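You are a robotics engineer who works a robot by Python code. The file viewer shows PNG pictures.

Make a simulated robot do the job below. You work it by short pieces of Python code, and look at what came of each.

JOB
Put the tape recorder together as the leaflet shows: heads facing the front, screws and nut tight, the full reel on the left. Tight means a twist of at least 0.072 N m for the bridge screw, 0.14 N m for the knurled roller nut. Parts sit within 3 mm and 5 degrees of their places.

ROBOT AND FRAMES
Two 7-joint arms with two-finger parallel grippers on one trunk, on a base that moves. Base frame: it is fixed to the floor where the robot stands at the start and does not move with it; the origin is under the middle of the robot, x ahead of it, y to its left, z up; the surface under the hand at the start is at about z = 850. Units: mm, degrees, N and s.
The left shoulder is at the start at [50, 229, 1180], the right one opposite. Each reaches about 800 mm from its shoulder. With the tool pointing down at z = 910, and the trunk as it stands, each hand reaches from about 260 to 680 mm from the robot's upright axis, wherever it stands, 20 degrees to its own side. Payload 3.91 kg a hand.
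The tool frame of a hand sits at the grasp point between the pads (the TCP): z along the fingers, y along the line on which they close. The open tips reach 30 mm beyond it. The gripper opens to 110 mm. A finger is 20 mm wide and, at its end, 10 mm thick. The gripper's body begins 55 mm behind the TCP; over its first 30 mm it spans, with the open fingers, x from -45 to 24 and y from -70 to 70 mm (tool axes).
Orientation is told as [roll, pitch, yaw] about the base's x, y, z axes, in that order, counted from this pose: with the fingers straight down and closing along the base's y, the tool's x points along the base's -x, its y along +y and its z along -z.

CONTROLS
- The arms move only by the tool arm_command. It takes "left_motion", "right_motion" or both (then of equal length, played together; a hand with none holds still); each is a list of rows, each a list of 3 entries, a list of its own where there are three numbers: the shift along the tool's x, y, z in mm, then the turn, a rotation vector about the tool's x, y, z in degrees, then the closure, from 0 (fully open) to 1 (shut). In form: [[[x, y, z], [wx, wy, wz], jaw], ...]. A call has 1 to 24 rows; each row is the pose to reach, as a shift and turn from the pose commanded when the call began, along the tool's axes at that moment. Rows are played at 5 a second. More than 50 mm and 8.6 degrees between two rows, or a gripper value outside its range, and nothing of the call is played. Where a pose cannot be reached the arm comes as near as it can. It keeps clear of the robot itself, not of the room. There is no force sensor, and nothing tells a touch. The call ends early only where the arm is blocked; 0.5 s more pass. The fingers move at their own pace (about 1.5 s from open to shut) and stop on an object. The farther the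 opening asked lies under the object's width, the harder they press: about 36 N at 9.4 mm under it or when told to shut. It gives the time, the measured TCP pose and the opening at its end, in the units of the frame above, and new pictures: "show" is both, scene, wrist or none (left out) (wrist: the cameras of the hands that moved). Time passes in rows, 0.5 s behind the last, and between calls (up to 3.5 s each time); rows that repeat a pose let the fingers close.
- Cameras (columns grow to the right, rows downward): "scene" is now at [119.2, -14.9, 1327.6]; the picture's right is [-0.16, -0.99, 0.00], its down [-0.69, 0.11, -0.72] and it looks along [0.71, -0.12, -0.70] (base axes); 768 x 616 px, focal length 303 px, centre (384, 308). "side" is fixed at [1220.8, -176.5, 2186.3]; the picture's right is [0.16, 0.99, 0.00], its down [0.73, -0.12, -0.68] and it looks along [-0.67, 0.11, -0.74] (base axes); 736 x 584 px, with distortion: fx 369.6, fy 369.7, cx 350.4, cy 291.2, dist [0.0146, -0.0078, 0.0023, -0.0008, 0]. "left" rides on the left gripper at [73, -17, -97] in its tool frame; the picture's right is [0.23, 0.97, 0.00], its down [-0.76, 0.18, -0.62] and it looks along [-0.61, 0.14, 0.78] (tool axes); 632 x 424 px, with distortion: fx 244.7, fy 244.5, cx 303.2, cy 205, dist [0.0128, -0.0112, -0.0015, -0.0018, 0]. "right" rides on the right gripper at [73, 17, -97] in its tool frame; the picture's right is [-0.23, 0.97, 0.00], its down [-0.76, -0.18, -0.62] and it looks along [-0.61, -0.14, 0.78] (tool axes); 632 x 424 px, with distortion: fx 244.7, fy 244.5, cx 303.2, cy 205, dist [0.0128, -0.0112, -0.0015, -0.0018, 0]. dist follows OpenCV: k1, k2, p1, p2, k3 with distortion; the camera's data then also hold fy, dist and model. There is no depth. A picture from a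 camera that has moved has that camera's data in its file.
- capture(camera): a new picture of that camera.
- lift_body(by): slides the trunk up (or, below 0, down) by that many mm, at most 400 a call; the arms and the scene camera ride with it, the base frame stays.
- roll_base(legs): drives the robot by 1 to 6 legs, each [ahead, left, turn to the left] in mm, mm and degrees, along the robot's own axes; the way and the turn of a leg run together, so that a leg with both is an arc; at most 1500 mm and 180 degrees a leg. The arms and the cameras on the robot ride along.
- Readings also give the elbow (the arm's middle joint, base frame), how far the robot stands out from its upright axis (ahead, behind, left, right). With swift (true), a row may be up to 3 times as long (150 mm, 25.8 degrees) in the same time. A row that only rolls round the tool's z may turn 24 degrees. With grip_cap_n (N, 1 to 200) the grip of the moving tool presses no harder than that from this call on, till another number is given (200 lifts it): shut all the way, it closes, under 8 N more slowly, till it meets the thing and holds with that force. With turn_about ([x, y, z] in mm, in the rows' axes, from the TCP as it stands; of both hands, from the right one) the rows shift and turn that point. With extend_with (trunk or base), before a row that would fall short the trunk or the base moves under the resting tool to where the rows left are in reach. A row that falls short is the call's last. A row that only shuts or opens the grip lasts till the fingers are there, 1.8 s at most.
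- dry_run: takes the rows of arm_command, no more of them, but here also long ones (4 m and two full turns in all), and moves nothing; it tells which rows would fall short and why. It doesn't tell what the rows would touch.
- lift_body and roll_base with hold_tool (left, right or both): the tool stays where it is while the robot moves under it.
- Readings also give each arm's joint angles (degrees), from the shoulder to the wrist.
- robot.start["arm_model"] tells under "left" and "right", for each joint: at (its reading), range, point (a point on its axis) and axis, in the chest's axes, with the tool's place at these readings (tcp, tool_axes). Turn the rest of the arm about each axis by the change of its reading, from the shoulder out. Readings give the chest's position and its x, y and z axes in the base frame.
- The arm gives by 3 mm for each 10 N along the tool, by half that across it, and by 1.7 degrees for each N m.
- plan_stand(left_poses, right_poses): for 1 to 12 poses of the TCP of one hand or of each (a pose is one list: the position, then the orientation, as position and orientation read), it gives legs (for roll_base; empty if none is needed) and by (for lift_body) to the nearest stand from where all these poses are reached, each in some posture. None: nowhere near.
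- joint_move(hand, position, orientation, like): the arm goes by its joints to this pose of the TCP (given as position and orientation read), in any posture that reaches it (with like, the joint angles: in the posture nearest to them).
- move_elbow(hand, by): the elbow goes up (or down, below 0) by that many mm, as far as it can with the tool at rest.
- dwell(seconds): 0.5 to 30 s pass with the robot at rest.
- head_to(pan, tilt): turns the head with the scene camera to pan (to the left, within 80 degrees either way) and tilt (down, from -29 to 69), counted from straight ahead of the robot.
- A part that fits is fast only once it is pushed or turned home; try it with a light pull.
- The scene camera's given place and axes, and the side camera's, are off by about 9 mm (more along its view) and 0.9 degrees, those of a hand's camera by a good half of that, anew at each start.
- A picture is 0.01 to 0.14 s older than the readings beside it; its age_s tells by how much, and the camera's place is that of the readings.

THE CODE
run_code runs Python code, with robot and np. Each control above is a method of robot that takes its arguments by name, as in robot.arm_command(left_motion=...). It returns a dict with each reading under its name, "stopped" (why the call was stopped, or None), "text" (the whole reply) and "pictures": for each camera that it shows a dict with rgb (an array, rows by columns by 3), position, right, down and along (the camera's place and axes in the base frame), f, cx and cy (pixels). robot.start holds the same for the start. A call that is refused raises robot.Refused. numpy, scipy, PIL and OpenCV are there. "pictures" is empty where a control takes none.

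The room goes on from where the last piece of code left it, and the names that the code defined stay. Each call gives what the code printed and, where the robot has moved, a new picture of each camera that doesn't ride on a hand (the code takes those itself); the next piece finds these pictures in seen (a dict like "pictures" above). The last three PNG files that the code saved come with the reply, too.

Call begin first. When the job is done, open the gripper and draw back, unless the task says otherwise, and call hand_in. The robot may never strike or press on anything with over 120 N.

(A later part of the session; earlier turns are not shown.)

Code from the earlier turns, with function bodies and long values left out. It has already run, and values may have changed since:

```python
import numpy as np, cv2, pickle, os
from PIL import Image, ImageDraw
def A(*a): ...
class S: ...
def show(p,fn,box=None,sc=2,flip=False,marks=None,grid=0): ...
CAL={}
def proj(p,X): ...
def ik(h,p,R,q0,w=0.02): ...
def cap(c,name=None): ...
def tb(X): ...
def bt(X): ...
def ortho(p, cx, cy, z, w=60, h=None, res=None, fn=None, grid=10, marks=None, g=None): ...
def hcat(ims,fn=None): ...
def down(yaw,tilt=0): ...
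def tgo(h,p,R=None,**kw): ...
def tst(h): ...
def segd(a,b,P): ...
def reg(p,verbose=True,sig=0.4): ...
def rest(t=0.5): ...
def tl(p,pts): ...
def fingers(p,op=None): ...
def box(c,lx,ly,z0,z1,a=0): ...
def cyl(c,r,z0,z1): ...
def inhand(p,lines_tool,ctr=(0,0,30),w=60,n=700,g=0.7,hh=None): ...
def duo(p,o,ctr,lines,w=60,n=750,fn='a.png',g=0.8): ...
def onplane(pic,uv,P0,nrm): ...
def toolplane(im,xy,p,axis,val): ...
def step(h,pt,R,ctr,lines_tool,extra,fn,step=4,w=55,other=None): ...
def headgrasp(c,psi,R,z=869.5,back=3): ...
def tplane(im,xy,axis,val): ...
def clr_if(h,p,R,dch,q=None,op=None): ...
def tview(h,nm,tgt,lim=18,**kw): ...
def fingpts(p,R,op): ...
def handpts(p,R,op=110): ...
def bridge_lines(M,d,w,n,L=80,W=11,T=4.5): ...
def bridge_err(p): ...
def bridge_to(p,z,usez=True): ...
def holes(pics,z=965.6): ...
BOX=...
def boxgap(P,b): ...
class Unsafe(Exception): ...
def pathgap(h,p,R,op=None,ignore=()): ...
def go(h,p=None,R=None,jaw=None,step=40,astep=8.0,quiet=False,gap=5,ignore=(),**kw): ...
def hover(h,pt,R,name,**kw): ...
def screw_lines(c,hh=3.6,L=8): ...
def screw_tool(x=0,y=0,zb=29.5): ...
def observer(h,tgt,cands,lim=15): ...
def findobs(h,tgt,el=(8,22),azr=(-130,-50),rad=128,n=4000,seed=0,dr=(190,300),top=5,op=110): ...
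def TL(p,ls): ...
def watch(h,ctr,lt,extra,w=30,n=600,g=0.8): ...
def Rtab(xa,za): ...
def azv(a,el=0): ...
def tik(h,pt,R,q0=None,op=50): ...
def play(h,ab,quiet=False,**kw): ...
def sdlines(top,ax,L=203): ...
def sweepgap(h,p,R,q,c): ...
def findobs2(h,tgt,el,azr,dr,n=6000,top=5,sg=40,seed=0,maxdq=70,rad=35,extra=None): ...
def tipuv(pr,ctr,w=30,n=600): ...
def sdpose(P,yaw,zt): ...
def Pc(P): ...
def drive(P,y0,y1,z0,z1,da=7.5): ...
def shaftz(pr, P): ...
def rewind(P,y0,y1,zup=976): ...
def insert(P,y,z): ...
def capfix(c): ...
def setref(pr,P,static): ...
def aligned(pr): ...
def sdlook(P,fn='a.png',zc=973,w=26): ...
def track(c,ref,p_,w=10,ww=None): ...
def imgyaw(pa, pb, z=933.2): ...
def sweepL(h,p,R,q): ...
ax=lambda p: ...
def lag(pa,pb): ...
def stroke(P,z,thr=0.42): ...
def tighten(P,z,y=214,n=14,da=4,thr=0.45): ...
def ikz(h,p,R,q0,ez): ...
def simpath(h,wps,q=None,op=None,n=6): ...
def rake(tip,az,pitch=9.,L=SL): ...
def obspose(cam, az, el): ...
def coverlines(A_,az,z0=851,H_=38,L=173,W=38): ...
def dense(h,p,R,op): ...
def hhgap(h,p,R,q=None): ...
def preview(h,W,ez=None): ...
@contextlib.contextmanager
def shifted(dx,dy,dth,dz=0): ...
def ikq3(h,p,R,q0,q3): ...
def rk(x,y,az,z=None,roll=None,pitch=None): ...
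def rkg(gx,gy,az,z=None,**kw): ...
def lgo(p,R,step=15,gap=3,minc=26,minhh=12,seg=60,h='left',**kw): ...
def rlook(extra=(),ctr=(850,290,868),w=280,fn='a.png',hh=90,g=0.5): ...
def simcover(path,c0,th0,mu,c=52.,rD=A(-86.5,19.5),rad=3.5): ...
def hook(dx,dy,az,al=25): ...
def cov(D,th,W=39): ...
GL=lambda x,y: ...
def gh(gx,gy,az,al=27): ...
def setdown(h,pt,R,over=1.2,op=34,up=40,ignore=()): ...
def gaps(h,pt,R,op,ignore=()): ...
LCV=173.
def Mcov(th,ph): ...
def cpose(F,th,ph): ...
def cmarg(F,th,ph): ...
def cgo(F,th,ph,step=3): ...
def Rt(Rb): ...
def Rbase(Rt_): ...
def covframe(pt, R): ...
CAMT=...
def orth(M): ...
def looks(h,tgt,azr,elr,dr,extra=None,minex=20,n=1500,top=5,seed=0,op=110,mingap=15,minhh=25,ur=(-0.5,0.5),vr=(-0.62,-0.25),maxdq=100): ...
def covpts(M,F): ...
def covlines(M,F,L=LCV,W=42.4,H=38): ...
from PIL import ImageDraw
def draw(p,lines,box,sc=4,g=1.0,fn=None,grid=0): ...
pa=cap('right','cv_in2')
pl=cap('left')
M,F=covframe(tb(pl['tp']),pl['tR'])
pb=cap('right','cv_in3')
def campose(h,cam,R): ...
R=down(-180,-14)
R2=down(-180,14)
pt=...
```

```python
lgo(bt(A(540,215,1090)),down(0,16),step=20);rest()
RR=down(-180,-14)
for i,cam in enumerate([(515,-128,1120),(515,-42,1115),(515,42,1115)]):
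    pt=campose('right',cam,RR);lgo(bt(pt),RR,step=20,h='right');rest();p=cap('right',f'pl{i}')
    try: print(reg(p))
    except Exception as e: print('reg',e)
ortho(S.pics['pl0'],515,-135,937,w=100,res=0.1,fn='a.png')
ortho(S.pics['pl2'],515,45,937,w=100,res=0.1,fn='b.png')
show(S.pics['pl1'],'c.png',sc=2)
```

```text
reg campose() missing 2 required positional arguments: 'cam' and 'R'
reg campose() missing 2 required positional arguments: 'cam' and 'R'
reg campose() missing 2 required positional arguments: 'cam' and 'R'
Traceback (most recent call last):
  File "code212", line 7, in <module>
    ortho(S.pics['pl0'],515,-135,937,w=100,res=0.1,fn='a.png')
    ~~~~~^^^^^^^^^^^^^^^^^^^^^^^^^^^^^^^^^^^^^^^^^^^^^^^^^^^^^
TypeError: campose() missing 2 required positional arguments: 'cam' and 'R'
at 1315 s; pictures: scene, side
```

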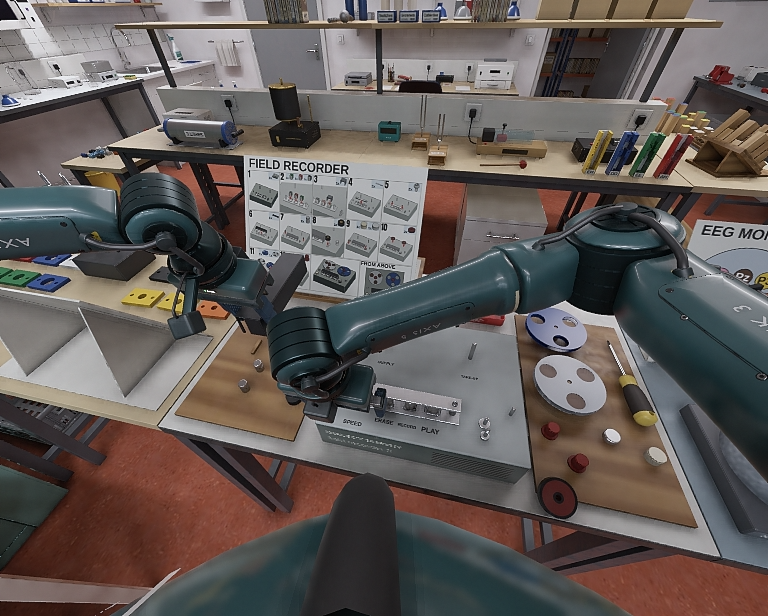

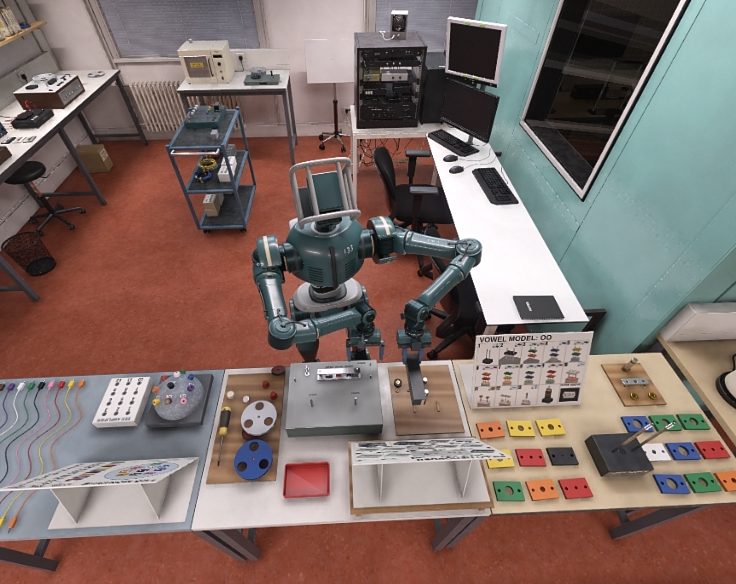

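```python
import glob, re
tcp_for_cam=campose
# which functions use these globals
import types
def campose(p):
    c=p.get('cam')
    if c in CAL and 'tp' in p:
        t,Rc=CAL[c]
        return p['tp']+p['tR']@t, p['tR']@Rc
    Rc=np.array([p['right'],p['down'],p['along']]).T
    u,s,vt=np.linalg.svd(Rc)
    return np.array(p['position'],float),u@vt
CAMT={h:(np.array(CAL[h][0]),np.array(CAL[h][1])) for h in('left','right')};print(CAMT)
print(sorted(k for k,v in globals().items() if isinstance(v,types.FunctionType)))
for i in range(3):
    try: print(reg(S.pics[f'pl{i}']))
    except Exception as e: print('reg',e)
ortho(S.pics['pl0'],515,-135,937,w=100,res=0.1,fn='a.png')
ortho(S.pics['pl2'],515,45,937,w=100,res=0.1,fn='b.png')
show(S.pics['pl1'],'c.png',sc=2)
```

```text
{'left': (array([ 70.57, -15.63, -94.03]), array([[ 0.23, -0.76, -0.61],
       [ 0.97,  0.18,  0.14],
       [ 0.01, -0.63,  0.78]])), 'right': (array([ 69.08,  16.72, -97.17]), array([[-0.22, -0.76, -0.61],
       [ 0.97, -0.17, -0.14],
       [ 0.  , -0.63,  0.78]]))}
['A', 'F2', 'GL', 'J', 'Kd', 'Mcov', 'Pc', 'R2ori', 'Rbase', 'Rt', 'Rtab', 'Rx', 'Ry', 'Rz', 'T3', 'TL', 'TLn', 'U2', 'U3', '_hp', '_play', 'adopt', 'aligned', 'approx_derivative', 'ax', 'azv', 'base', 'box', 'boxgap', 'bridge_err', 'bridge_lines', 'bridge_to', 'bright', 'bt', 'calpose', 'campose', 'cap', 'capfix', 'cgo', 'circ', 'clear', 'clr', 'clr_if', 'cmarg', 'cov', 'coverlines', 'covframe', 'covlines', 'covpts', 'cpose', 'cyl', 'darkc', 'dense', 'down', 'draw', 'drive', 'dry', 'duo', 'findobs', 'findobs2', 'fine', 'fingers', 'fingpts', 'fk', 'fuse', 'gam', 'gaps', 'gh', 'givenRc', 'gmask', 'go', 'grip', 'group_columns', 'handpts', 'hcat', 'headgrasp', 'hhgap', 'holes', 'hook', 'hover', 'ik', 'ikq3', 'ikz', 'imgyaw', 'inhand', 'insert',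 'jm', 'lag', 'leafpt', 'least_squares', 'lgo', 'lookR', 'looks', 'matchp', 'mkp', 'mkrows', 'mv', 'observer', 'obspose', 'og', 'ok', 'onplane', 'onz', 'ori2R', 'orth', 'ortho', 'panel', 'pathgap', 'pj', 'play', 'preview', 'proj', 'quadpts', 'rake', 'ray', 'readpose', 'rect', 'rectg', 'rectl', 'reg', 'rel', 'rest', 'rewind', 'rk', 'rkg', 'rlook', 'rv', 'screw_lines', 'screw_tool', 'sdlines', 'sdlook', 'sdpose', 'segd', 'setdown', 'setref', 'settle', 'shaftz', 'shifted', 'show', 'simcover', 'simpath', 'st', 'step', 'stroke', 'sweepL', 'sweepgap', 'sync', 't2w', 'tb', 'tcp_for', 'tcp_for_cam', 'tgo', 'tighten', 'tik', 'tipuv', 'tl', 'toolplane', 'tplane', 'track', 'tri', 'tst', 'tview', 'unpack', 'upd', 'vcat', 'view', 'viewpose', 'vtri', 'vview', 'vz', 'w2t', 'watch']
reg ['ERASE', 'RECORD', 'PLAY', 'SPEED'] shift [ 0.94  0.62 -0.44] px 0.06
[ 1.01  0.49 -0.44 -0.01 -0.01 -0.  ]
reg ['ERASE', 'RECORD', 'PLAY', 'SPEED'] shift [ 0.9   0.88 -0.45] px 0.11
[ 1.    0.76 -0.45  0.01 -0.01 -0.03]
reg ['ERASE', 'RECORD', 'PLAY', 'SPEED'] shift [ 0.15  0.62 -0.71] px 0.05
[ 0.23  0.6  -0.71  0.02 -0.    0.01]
at 1315 s; pictures: a.png, b.png, c.png
```

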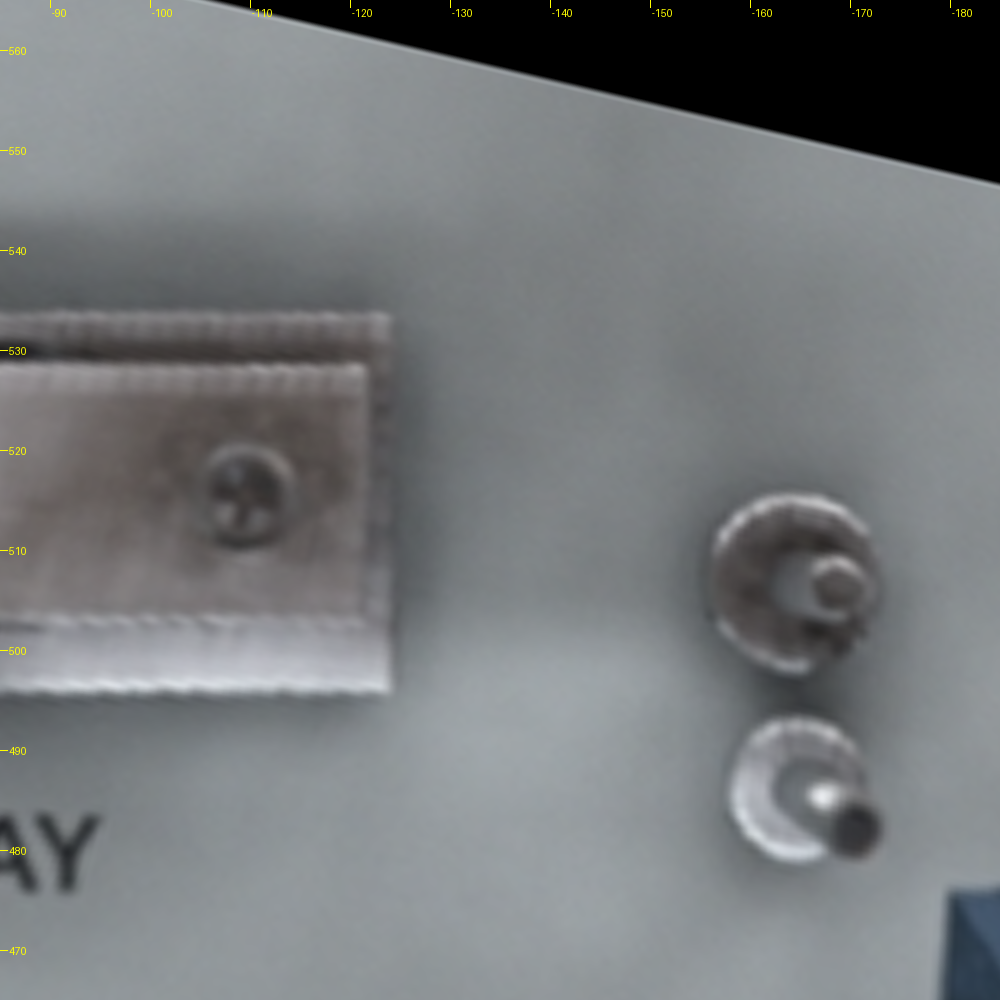

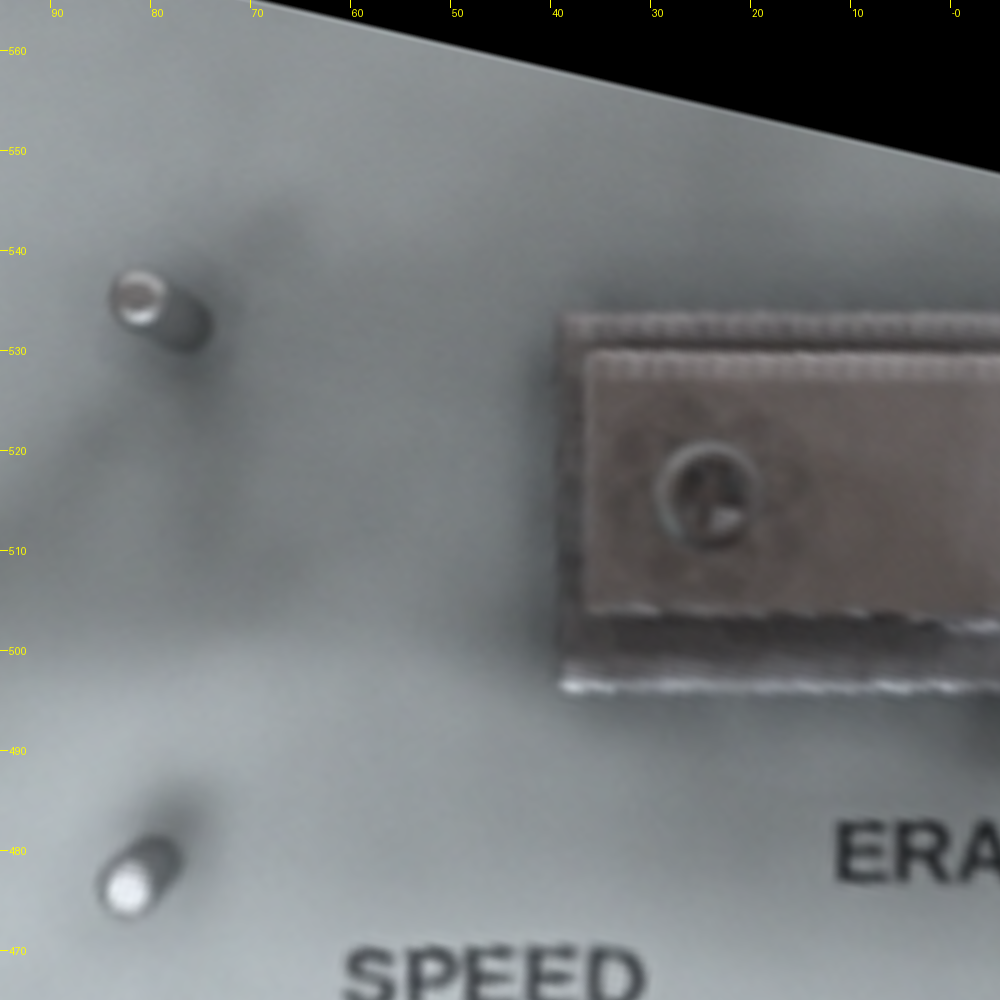

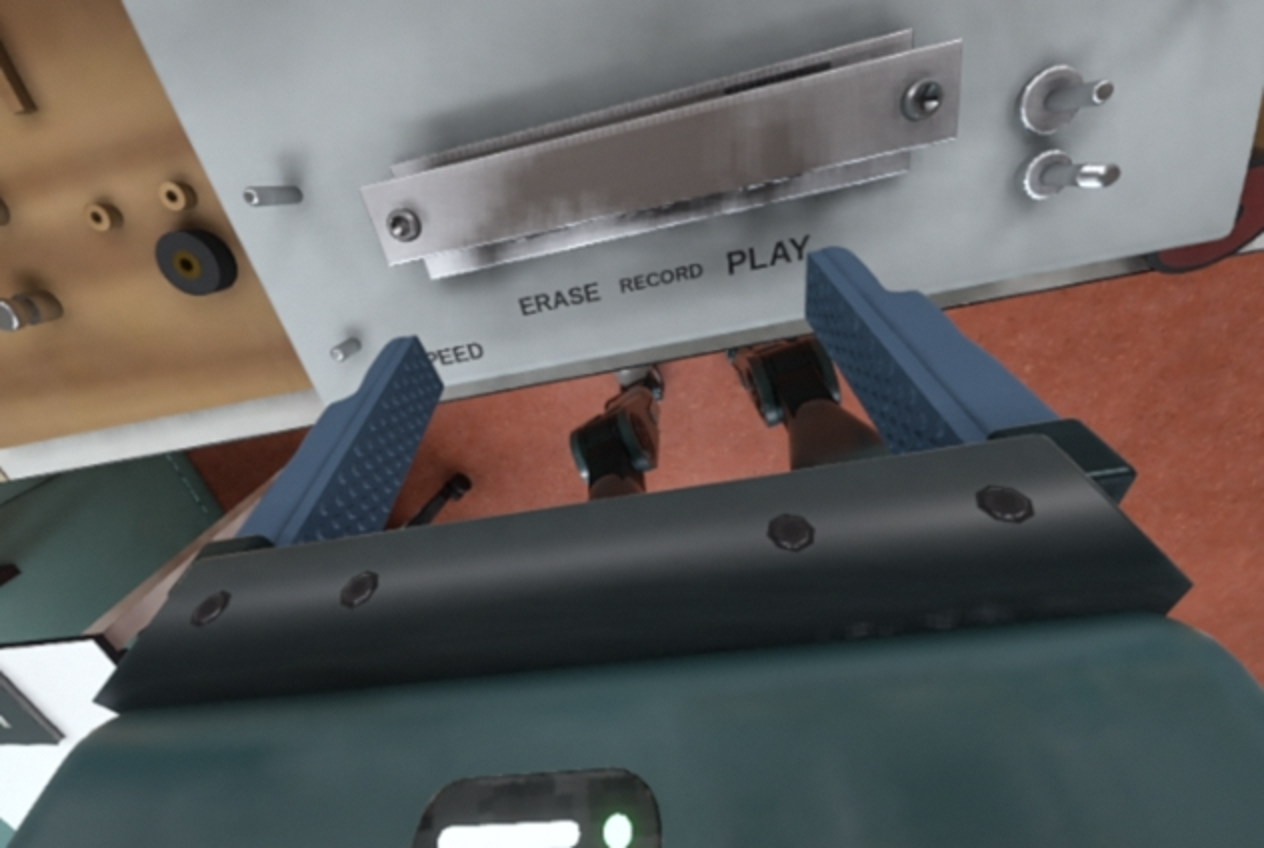

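```python
BOX['pinGL']=(528,538,72,83,955);BOX['speed']=(474,485,74,85,946)
lgo(bt(A(480,-150,1070)),down(-180,-5),step=25,h='right')
lgo(bt(A(520,-380,1080)),down(-150),step=25,h='right')
LC=170.0
# near-end outer face is 173-160.41 mm behind the TCP along the cover; bottom 44.9 below the measured TCP
def covT(cx,cy,zb,th=90,ph=0):
    Mm=Mcov(th,ph);return A(cx,cy,zb)+Mm@A(-LC/2+12.59,0,44.9),down(th,16-ph)
pt,R=covT(514.9,-42.45,990)
print(pt,simpath('left',[(bt(A(520,100,1090)),down(30,16)),(bt(A(515,-60,1080)),down(90,16)),(bt(pt),R),(bt(pt-A(0,0,57)),R)]),gaps('left',pt-A(0,0,57),R,60,ignore=('bridge',)))
lgo(bt(A(520,100,1090)),down(30,16),step=20)
lgo(bt(A(515,-60,1080)),down(90,16),step=20)
lgo(bt(pt),R,step=12);rest();tst('left')
p=cap('left','cvp0');print(reg(p));show(p,'a.png',sc=2)
```

```text
[ 520.  100. 1090.] [ 104.   29. -107.  118.  -99.   80.  -73.] err 0.0 clr 999
[ 515.  -60. 1080.] [  99.   -6. -102.   89.  -83.   93.  -10.] err 0.0 clr 999
[ 515. -115. 1035.] [  94.  -17. -106.   77.  -85.   90.  -10.] err 0.0 clr 999
[ 515. -115.  978.] [  88.  -18. -111.   74.  -89.   86.  -10.] err 0.0 clr 999
[ 514.9  -114.86 1034.9 ] [  87.84  -18.49 -111.16   73.85  -89.07   85.52   -9.91] {'deck': 13.0}
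left table p [ 514.82 -114.21 1035.8 ] aim [ 514.9  -114.86 1034.9 ] yaw 89.6 rp [  0.2 -15.8] op 42.3 q [  94  -16 -105   78  -86   91  -10] elb [ 445.  118. 1292.]
reg: no match
None
at 1331 s; pictures: scene, side, a.png
```

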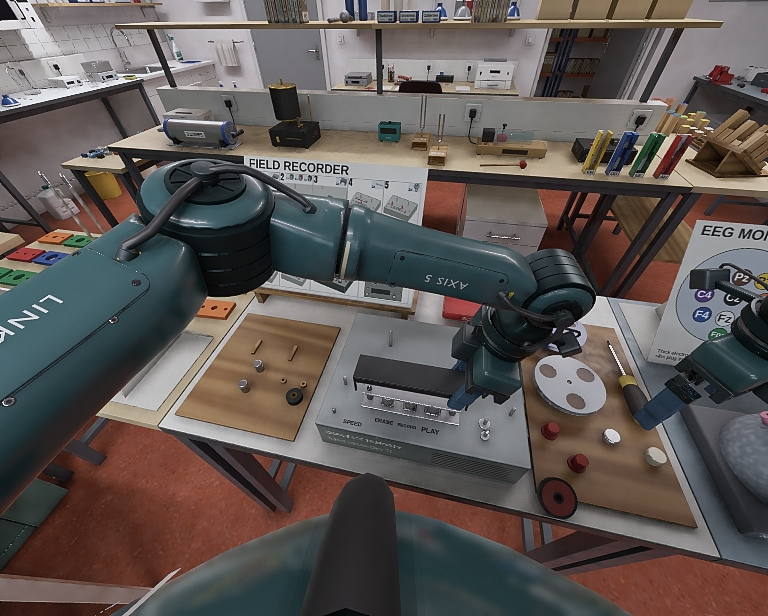

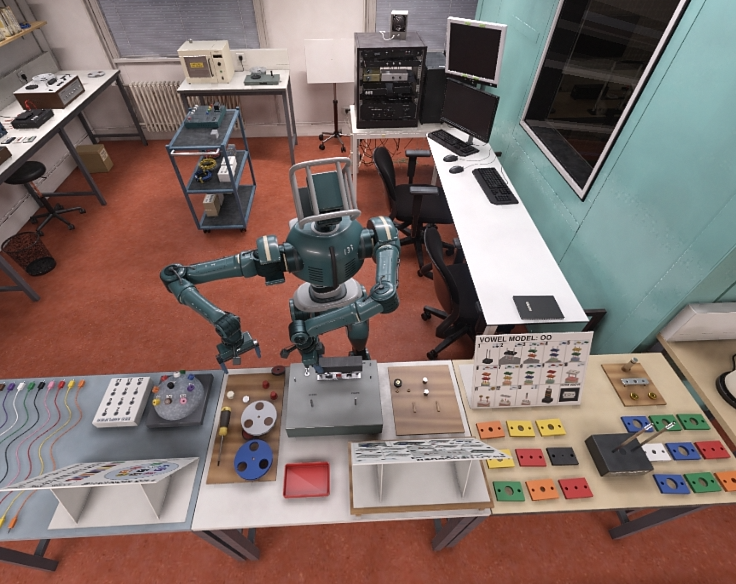

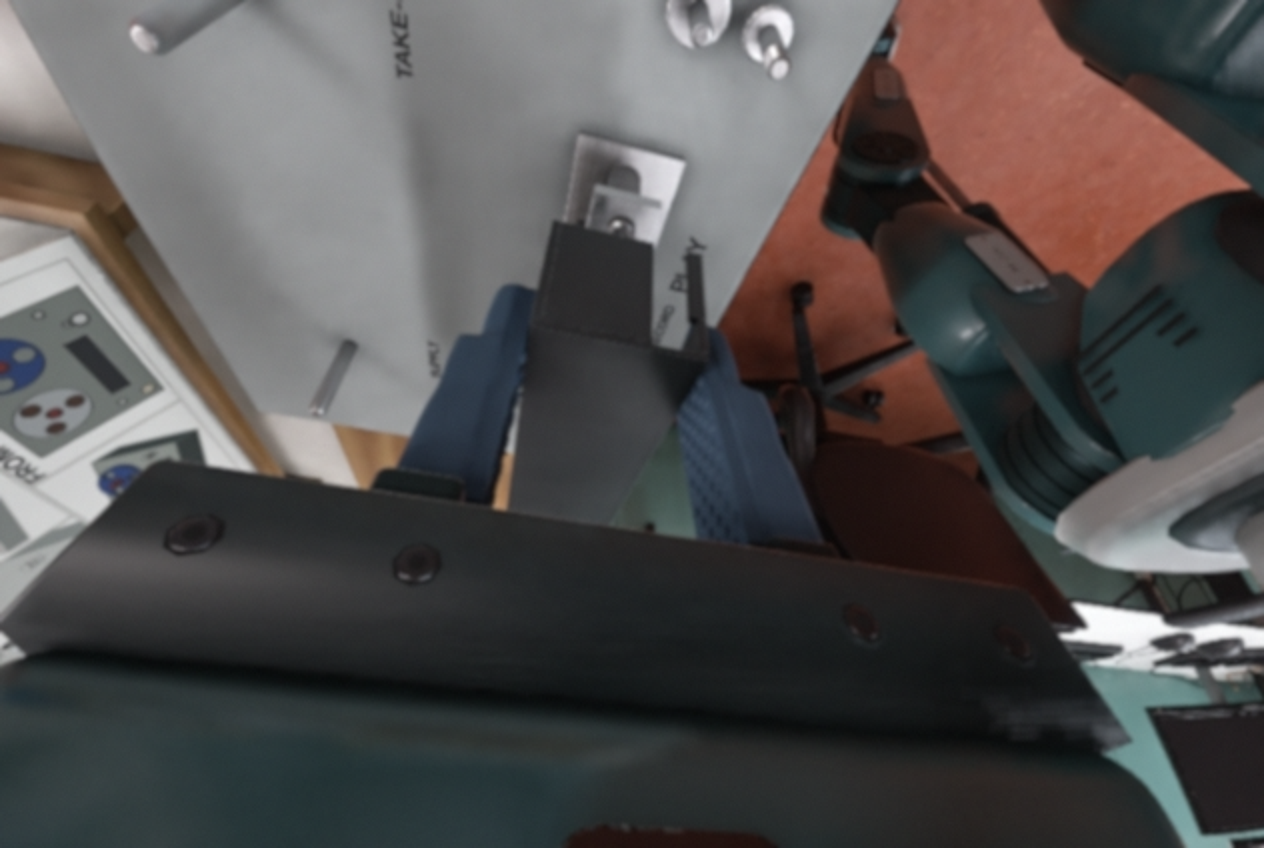

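```python
def covnow(pl):
    M=Rt(pl['tR'])@Rt(down(0,16)).T
    return M,tb(pl['tp'])+M@A(LC-12.59,0,-44.9)
plate=[np.array([(496.1,-124.1,937),(533.7,-124.1,937),(533.7,39.2,937),(496.1,39.2,937),(496.1,-124.1,937)])]
M,F=covnow(p);draw(p,covlines(M,F,L=LC)+plate,(230,40,390,200),sc=6,g=0.7,fn='a.png',grid=10)
Mf,Ff=Mcov(90,0),A(514.9,-42.45+LC/2,935)
ex=np.vstack([covpts(Mf,Ff),covpts(M,F),np.array([tb(x) for x in handpts(bt(pt-A(0,0,57)),R,60)])])
cands=looks('right',A(497,-42,945),(-175,-140),(15,35),(130,220),extra=ex,n=1200,minex=28,ur=(-0.6,0.6))
```

```text
at 1331 s; pictures: a.png
```

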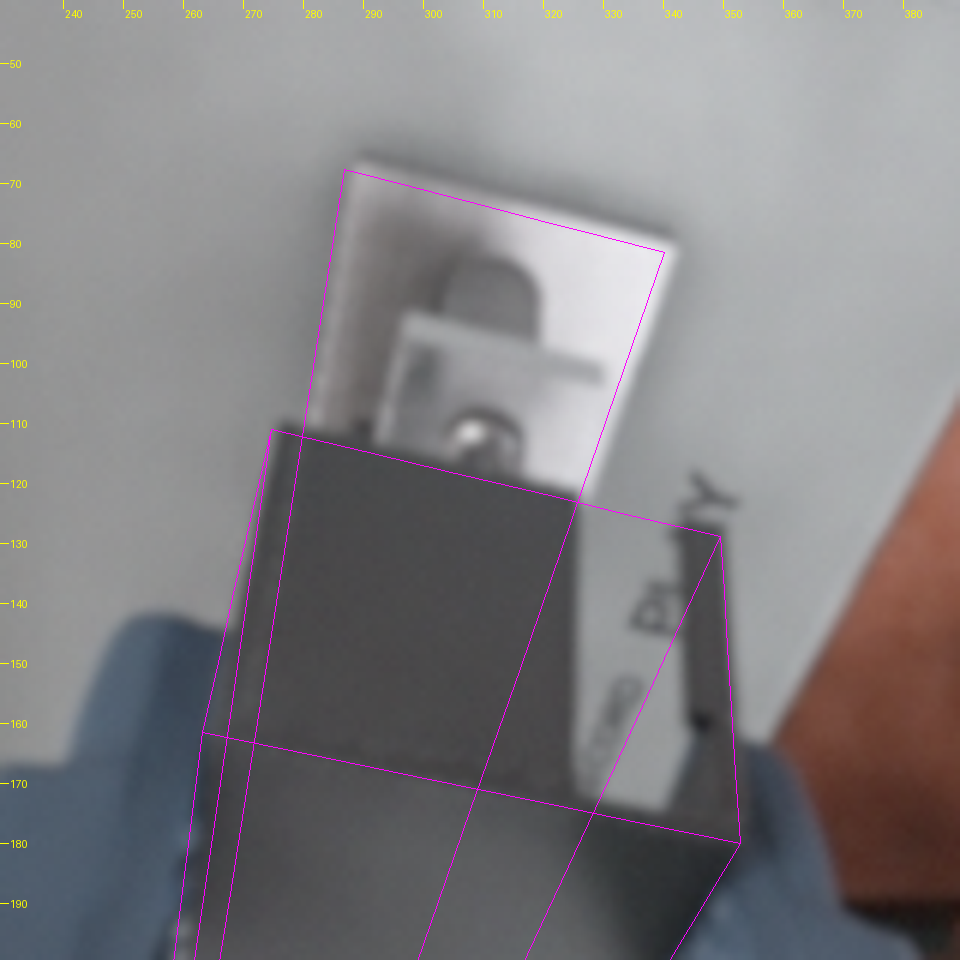

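```python
pt,R=covT(514.3,-42.8,972);tgo('left',pt,R,step=5,quiet=True,gap=None);rest()
p=cap('left','cvp1');M,F=covnow(p);print(tb(p['tp'])-pt,F);i1=draw(p,covlines(M,F,L=LC)+plate,(230,60,390,200),sc=6,g=0.7,fn='a.png',grid=10)
cands=looks('right',A(497,-42,945),(-178,-125),(12,40),(130,260),extra=ex,n=2500,minex=25,ur=(-0.8,0.8),maxdq=140,mingap=12)
```

```text
[-0.03  0.99  0.57] [514.88  42.94 971.71]
[391. -37. 985.] [0.49 0.87 0.03] [ 0.4  -0.25  0.88] [ 14.  48. -89. 125. -93. -40. -41.] (-137, 30, 178, 129, 33)
[370. -53. 975.] [ 0.27  0.95 -0.16] [0.09 0.14 0.99] [  30.   55. -103.  131.  -81.  -30.  -69.] (-143, 35, 199, 119, 46)
[ 375.  -54. 1005.] [0.49 0.87 0.04] [ 0.56 -0.35  0.75] [ 14.  51. -92. 130. -94. -43. -29.] (-134, 29, 199, 132, 44)
[367. -63. 981.] [0.38 0.92 0.01] [ 0.35 -0.16  0.92] [  16.   54.  -94.  127. -103.  -38.  -36.] (-135, 27, 203, 127, 47)
[381. -50. 989.] [0.53 0.85 0.  ] [ 0.23 -0.15  0.96] [ 12.  49. -91. 128. -90. -44. -58.] (-142, 31, 205, 133, 41)
at 1333 s; pictures: scene, side, a.png
```

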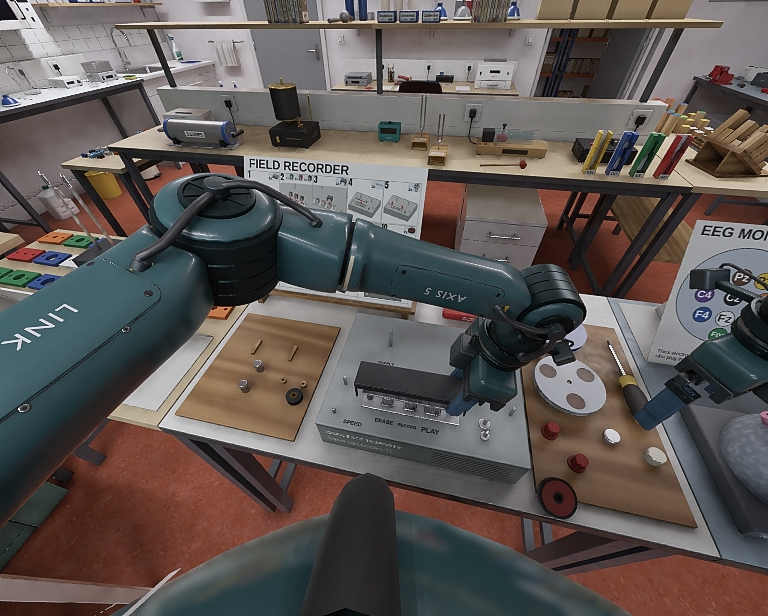

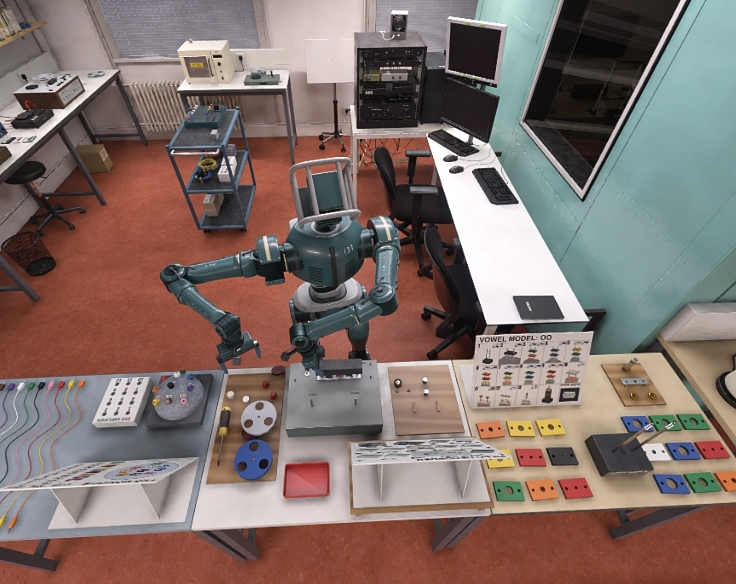

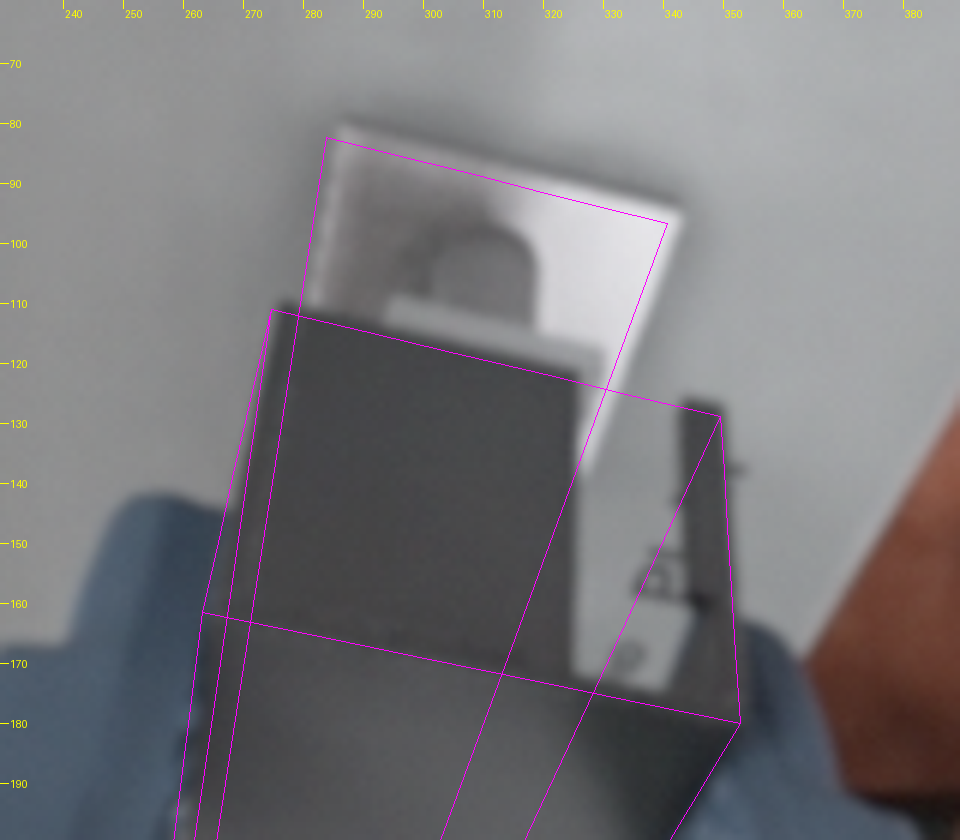

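```python
pt,R=covT(514.1,-44.0,972);tgo('left',pt,R,step=2,quiet=True,gap=None)
pt,R=covT(514.1,-44.0,942);tgo('left',pt,R,step=3,quiet=True,gap=None);rest()
p=cap('left','cvp2');M,F=covnow(p);print(tb(p['tp'])-pt,F,F+M@A(-LC,0,0));i1=draw(p,covlines(M,F,L=LC)+plate,(230,80,390,200),sc=7,g=0.7,fn='a.png',grid=10)
draw(p,[],(230,80,390,200),sc=7,g=0.7,fn='b.png',grid=10)
ps=cap('scene');draw(ps,[],(330,340,500,450),sc=7,g=0.7,fn='c.png')
```

```text
[-0.05  0.    0.66] [514.78  40.77 941.87] [ 513.84 -129.22  942.73]
at 1336 s; pictures: scene, side, a.png, b.png, c.png
```

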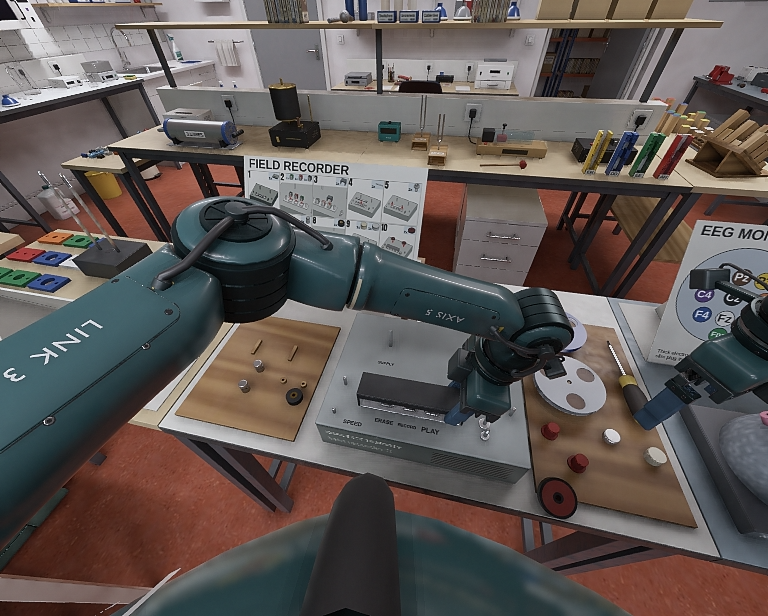

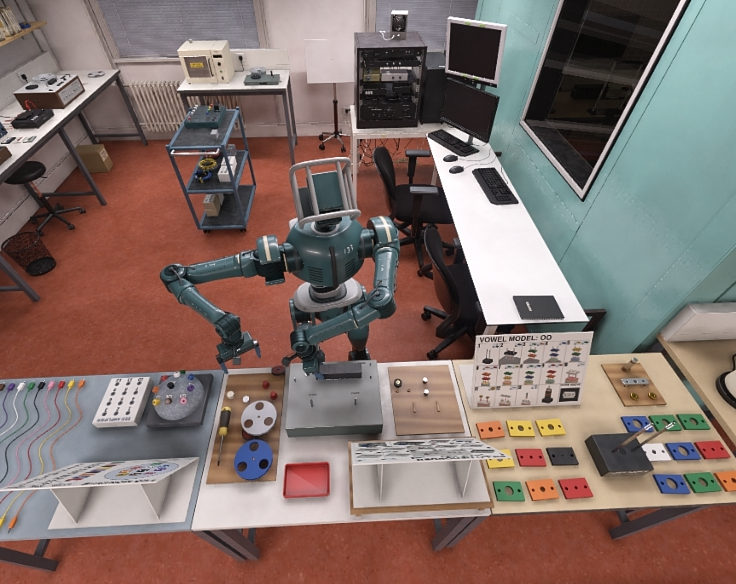

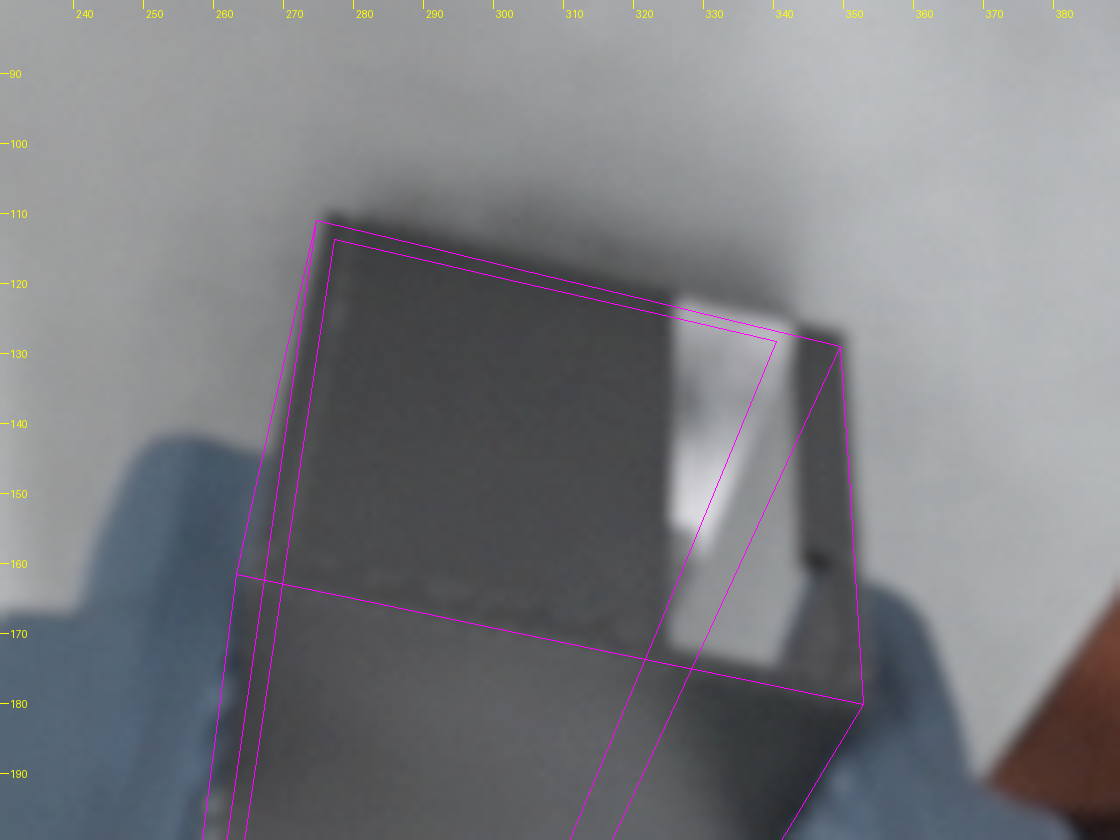

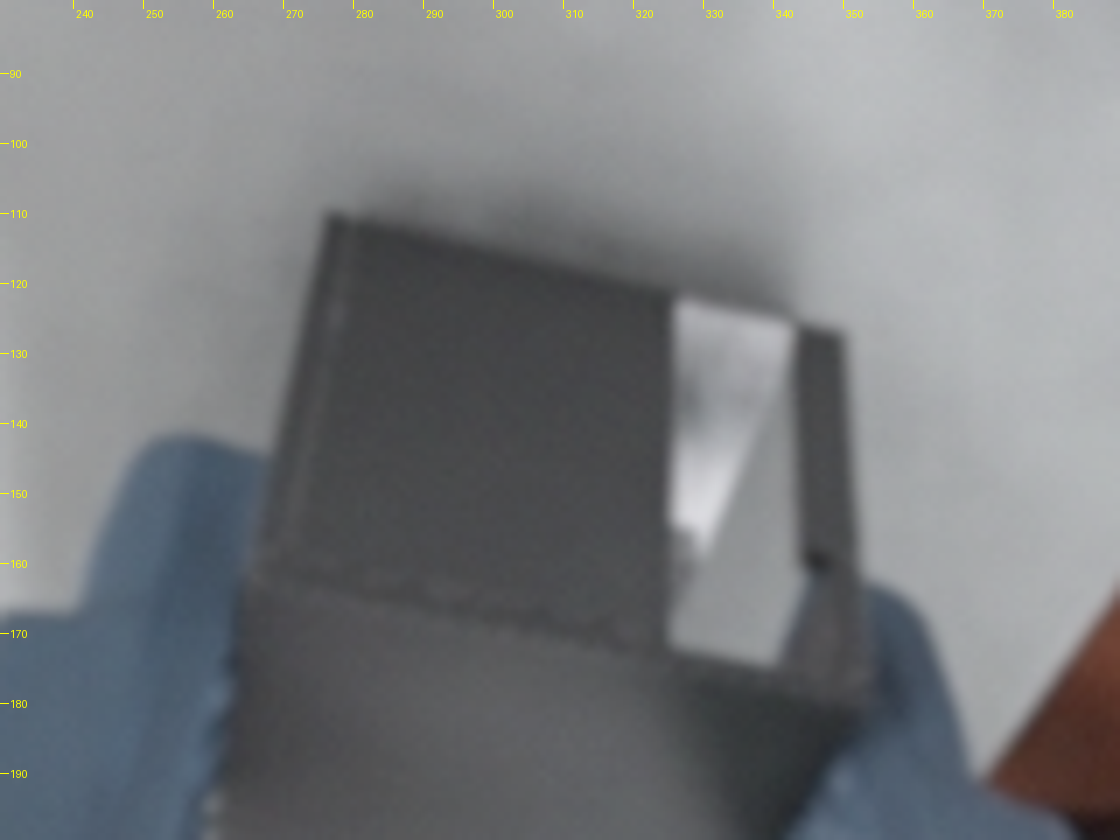

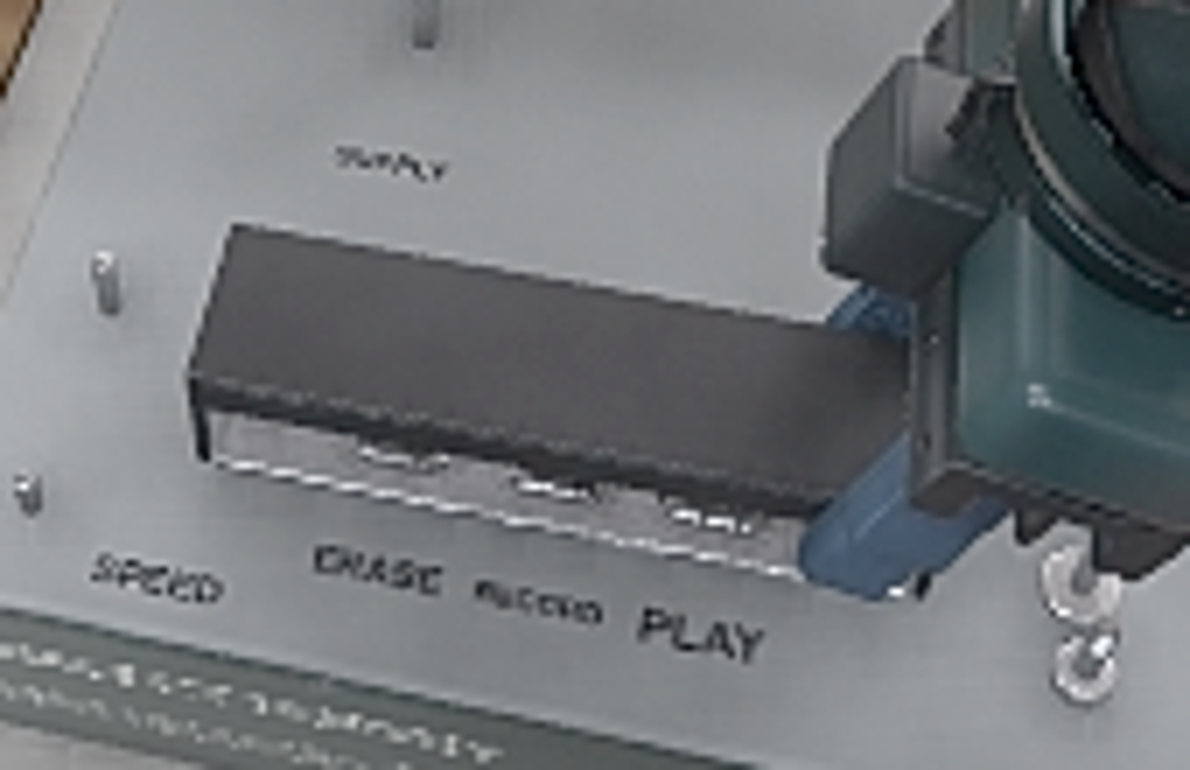

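```python
ref=p
def cdiff(p,ref,box=(262,105,356,215)):
    import cv2
    a=cv2.cvtColor(ref['rgb'],cv2.COLOR_RGB2GRAY).astype(np.float32);b=cv2.cvtColor(p['rgb'],cv2.COLOR_RGB2GRAY).astype(np.float32)
    return a,b
ims=[]
for zb in (939,935,932.3):
    pt,R=covT(513.75,-43.2,zb,th=90.3);tgo('left',pt,R,step=1.5,quiet=True,gap=None);rest()
    p=cap('left');M,F=covnow(p);print(zb,tb(p['tp'])-pt,F,F+M@A(-LC,0,0))
    ims.append(draw(p,covlines(M,F,L=LC),(240,90,370,265),sc=4,g=0.7,grid=10))
hcat(ims,'a.png') if False else None
W_=Image.new('RGB',(sum(i.width for i in ims),ims[0].height));x=0
for i in ims: W_.paste(i,(x,0));x+=i.width
W_.save('a.png')
ps=cap('scene');draw(ps,[],(330,340,500,450),sc=7,g=0.7,fn='c.png')
```

```text
939 [0.48 0.69 0.4 ] [513.73  42.26 938.6 ] [ 514.5  -127.74  939.46]
935 [0.12 0.88 3.07] [513.59  42.77 938.38] [ 514.34 -127.23  938.04]
932.3 [-0.09  0.82  5.5 ] [513.48  42.75 938.23] [ 514.32 -127.25  937.77]
at 1340 s; pictures: scene, side, a.png, c.png
```

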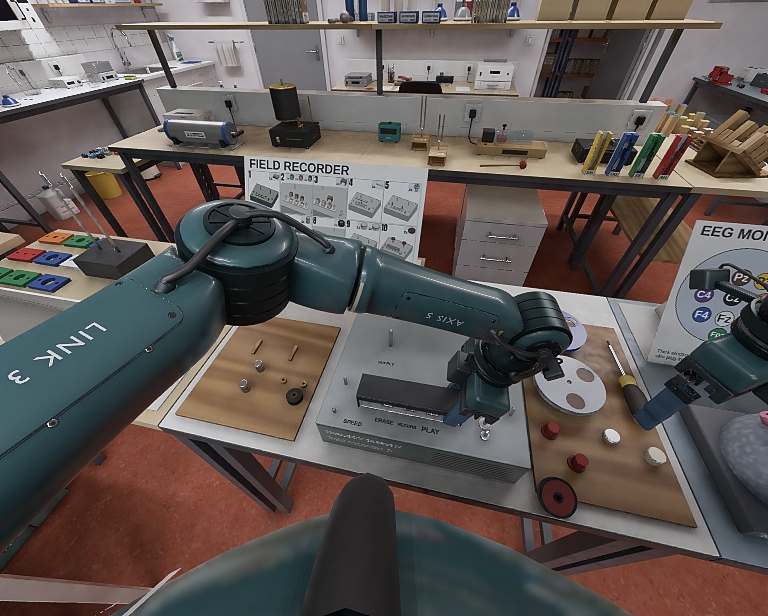

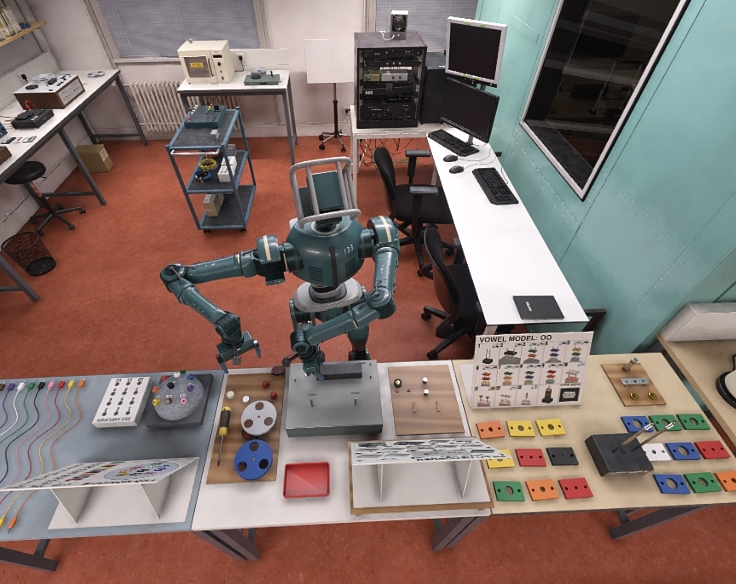

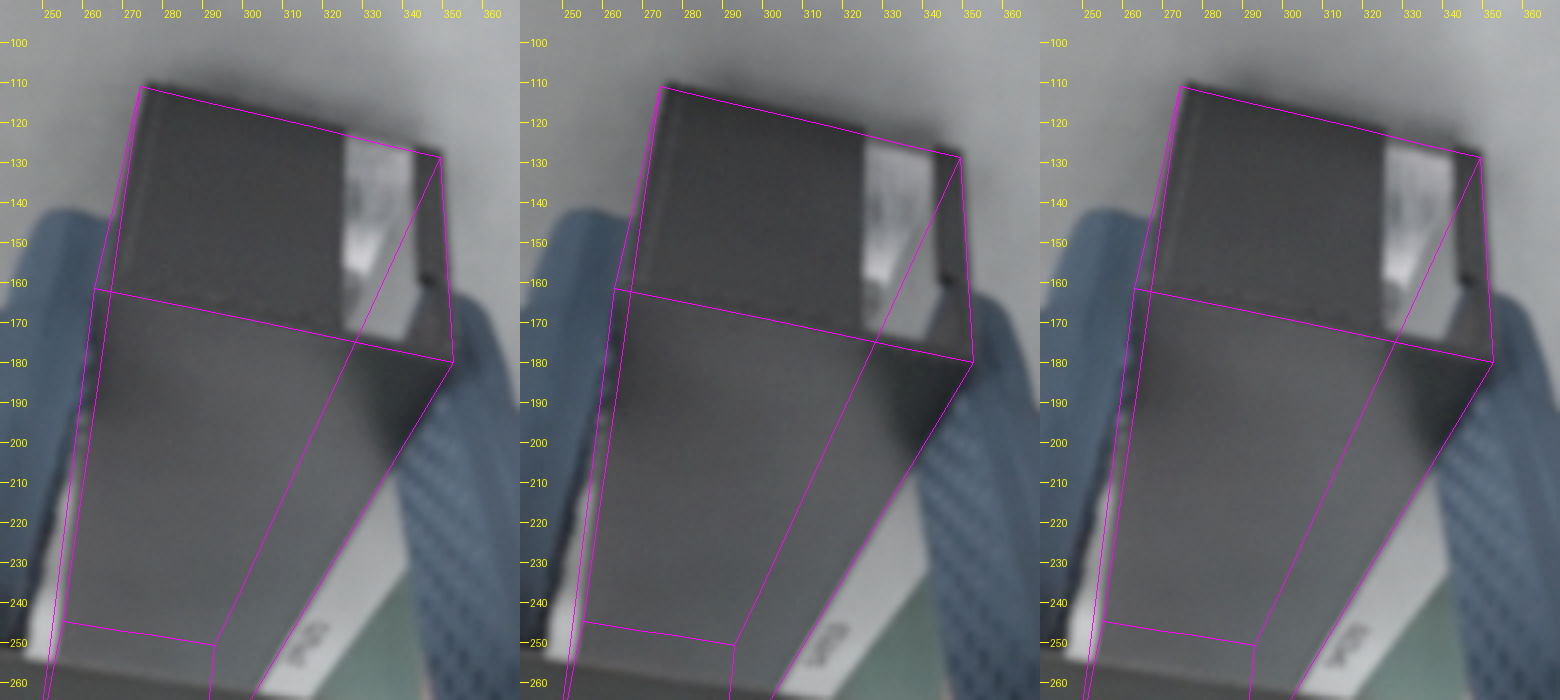

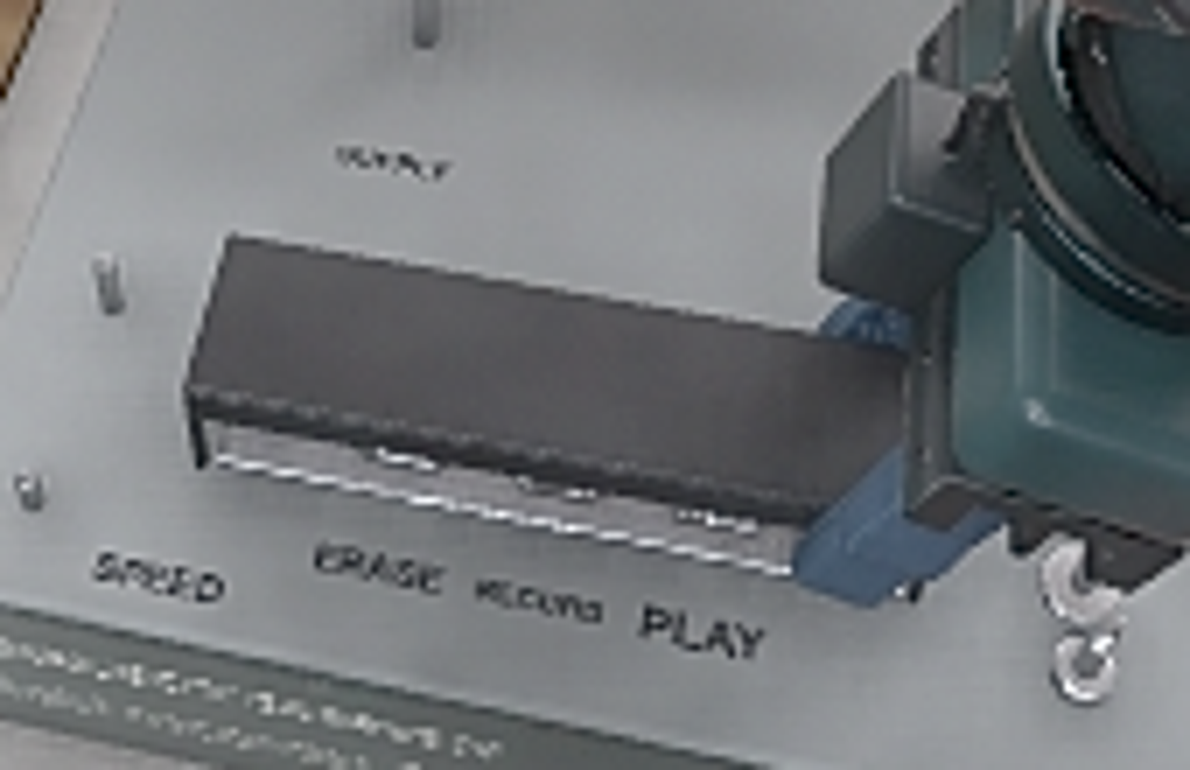

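```python
def cmove(cx,cy,zb,th=90.3,step=1.5):
    pt,R=covT(cx,cy,zb,th=th);tgo('left',pt,R,step=step,quiet=True,gap=None);rest()
    p=cap('left');M,F=covnow(p);print(zb,np.round(tb(p['tp'])-pt,1),'far',np.round(F,1),'near',np.round(F+M@A(-LC,0,0),1))
    return p
def row(ims,fn):
    W_=Image.new('RGB',(sum(i.width for i in ims),max(i.height for i in ims)));x=0
    for i in ims: W_.paste(i,(x,0));x+=i.width
    W_.save(fn)
P_=[cmove(513.75,-43.2,939),cmove(513.75,-44.9,939),cmove(513.75,-44.9,935.8)]
row([draw(p,[],(255,95,365,195),sc=5,g=0.7,grid=10) for p in P_],'a.png')
```

```text
939 [-0.1  0.7  0.6] far [513.2  42.2 938.7] near [ 513.9 -127.8  939.6]
939 [-1.1 -0.3  0.3] far [512.2  39.6 938.4] near [ 512.9 -130.4  939.3]
935.8 [-0.7 -0.2  2.4] far [512.6  39.9 938.4] near [ 513.4 -130.1  938.2]
at 1345 s; pictures: scene, side, a.png
```

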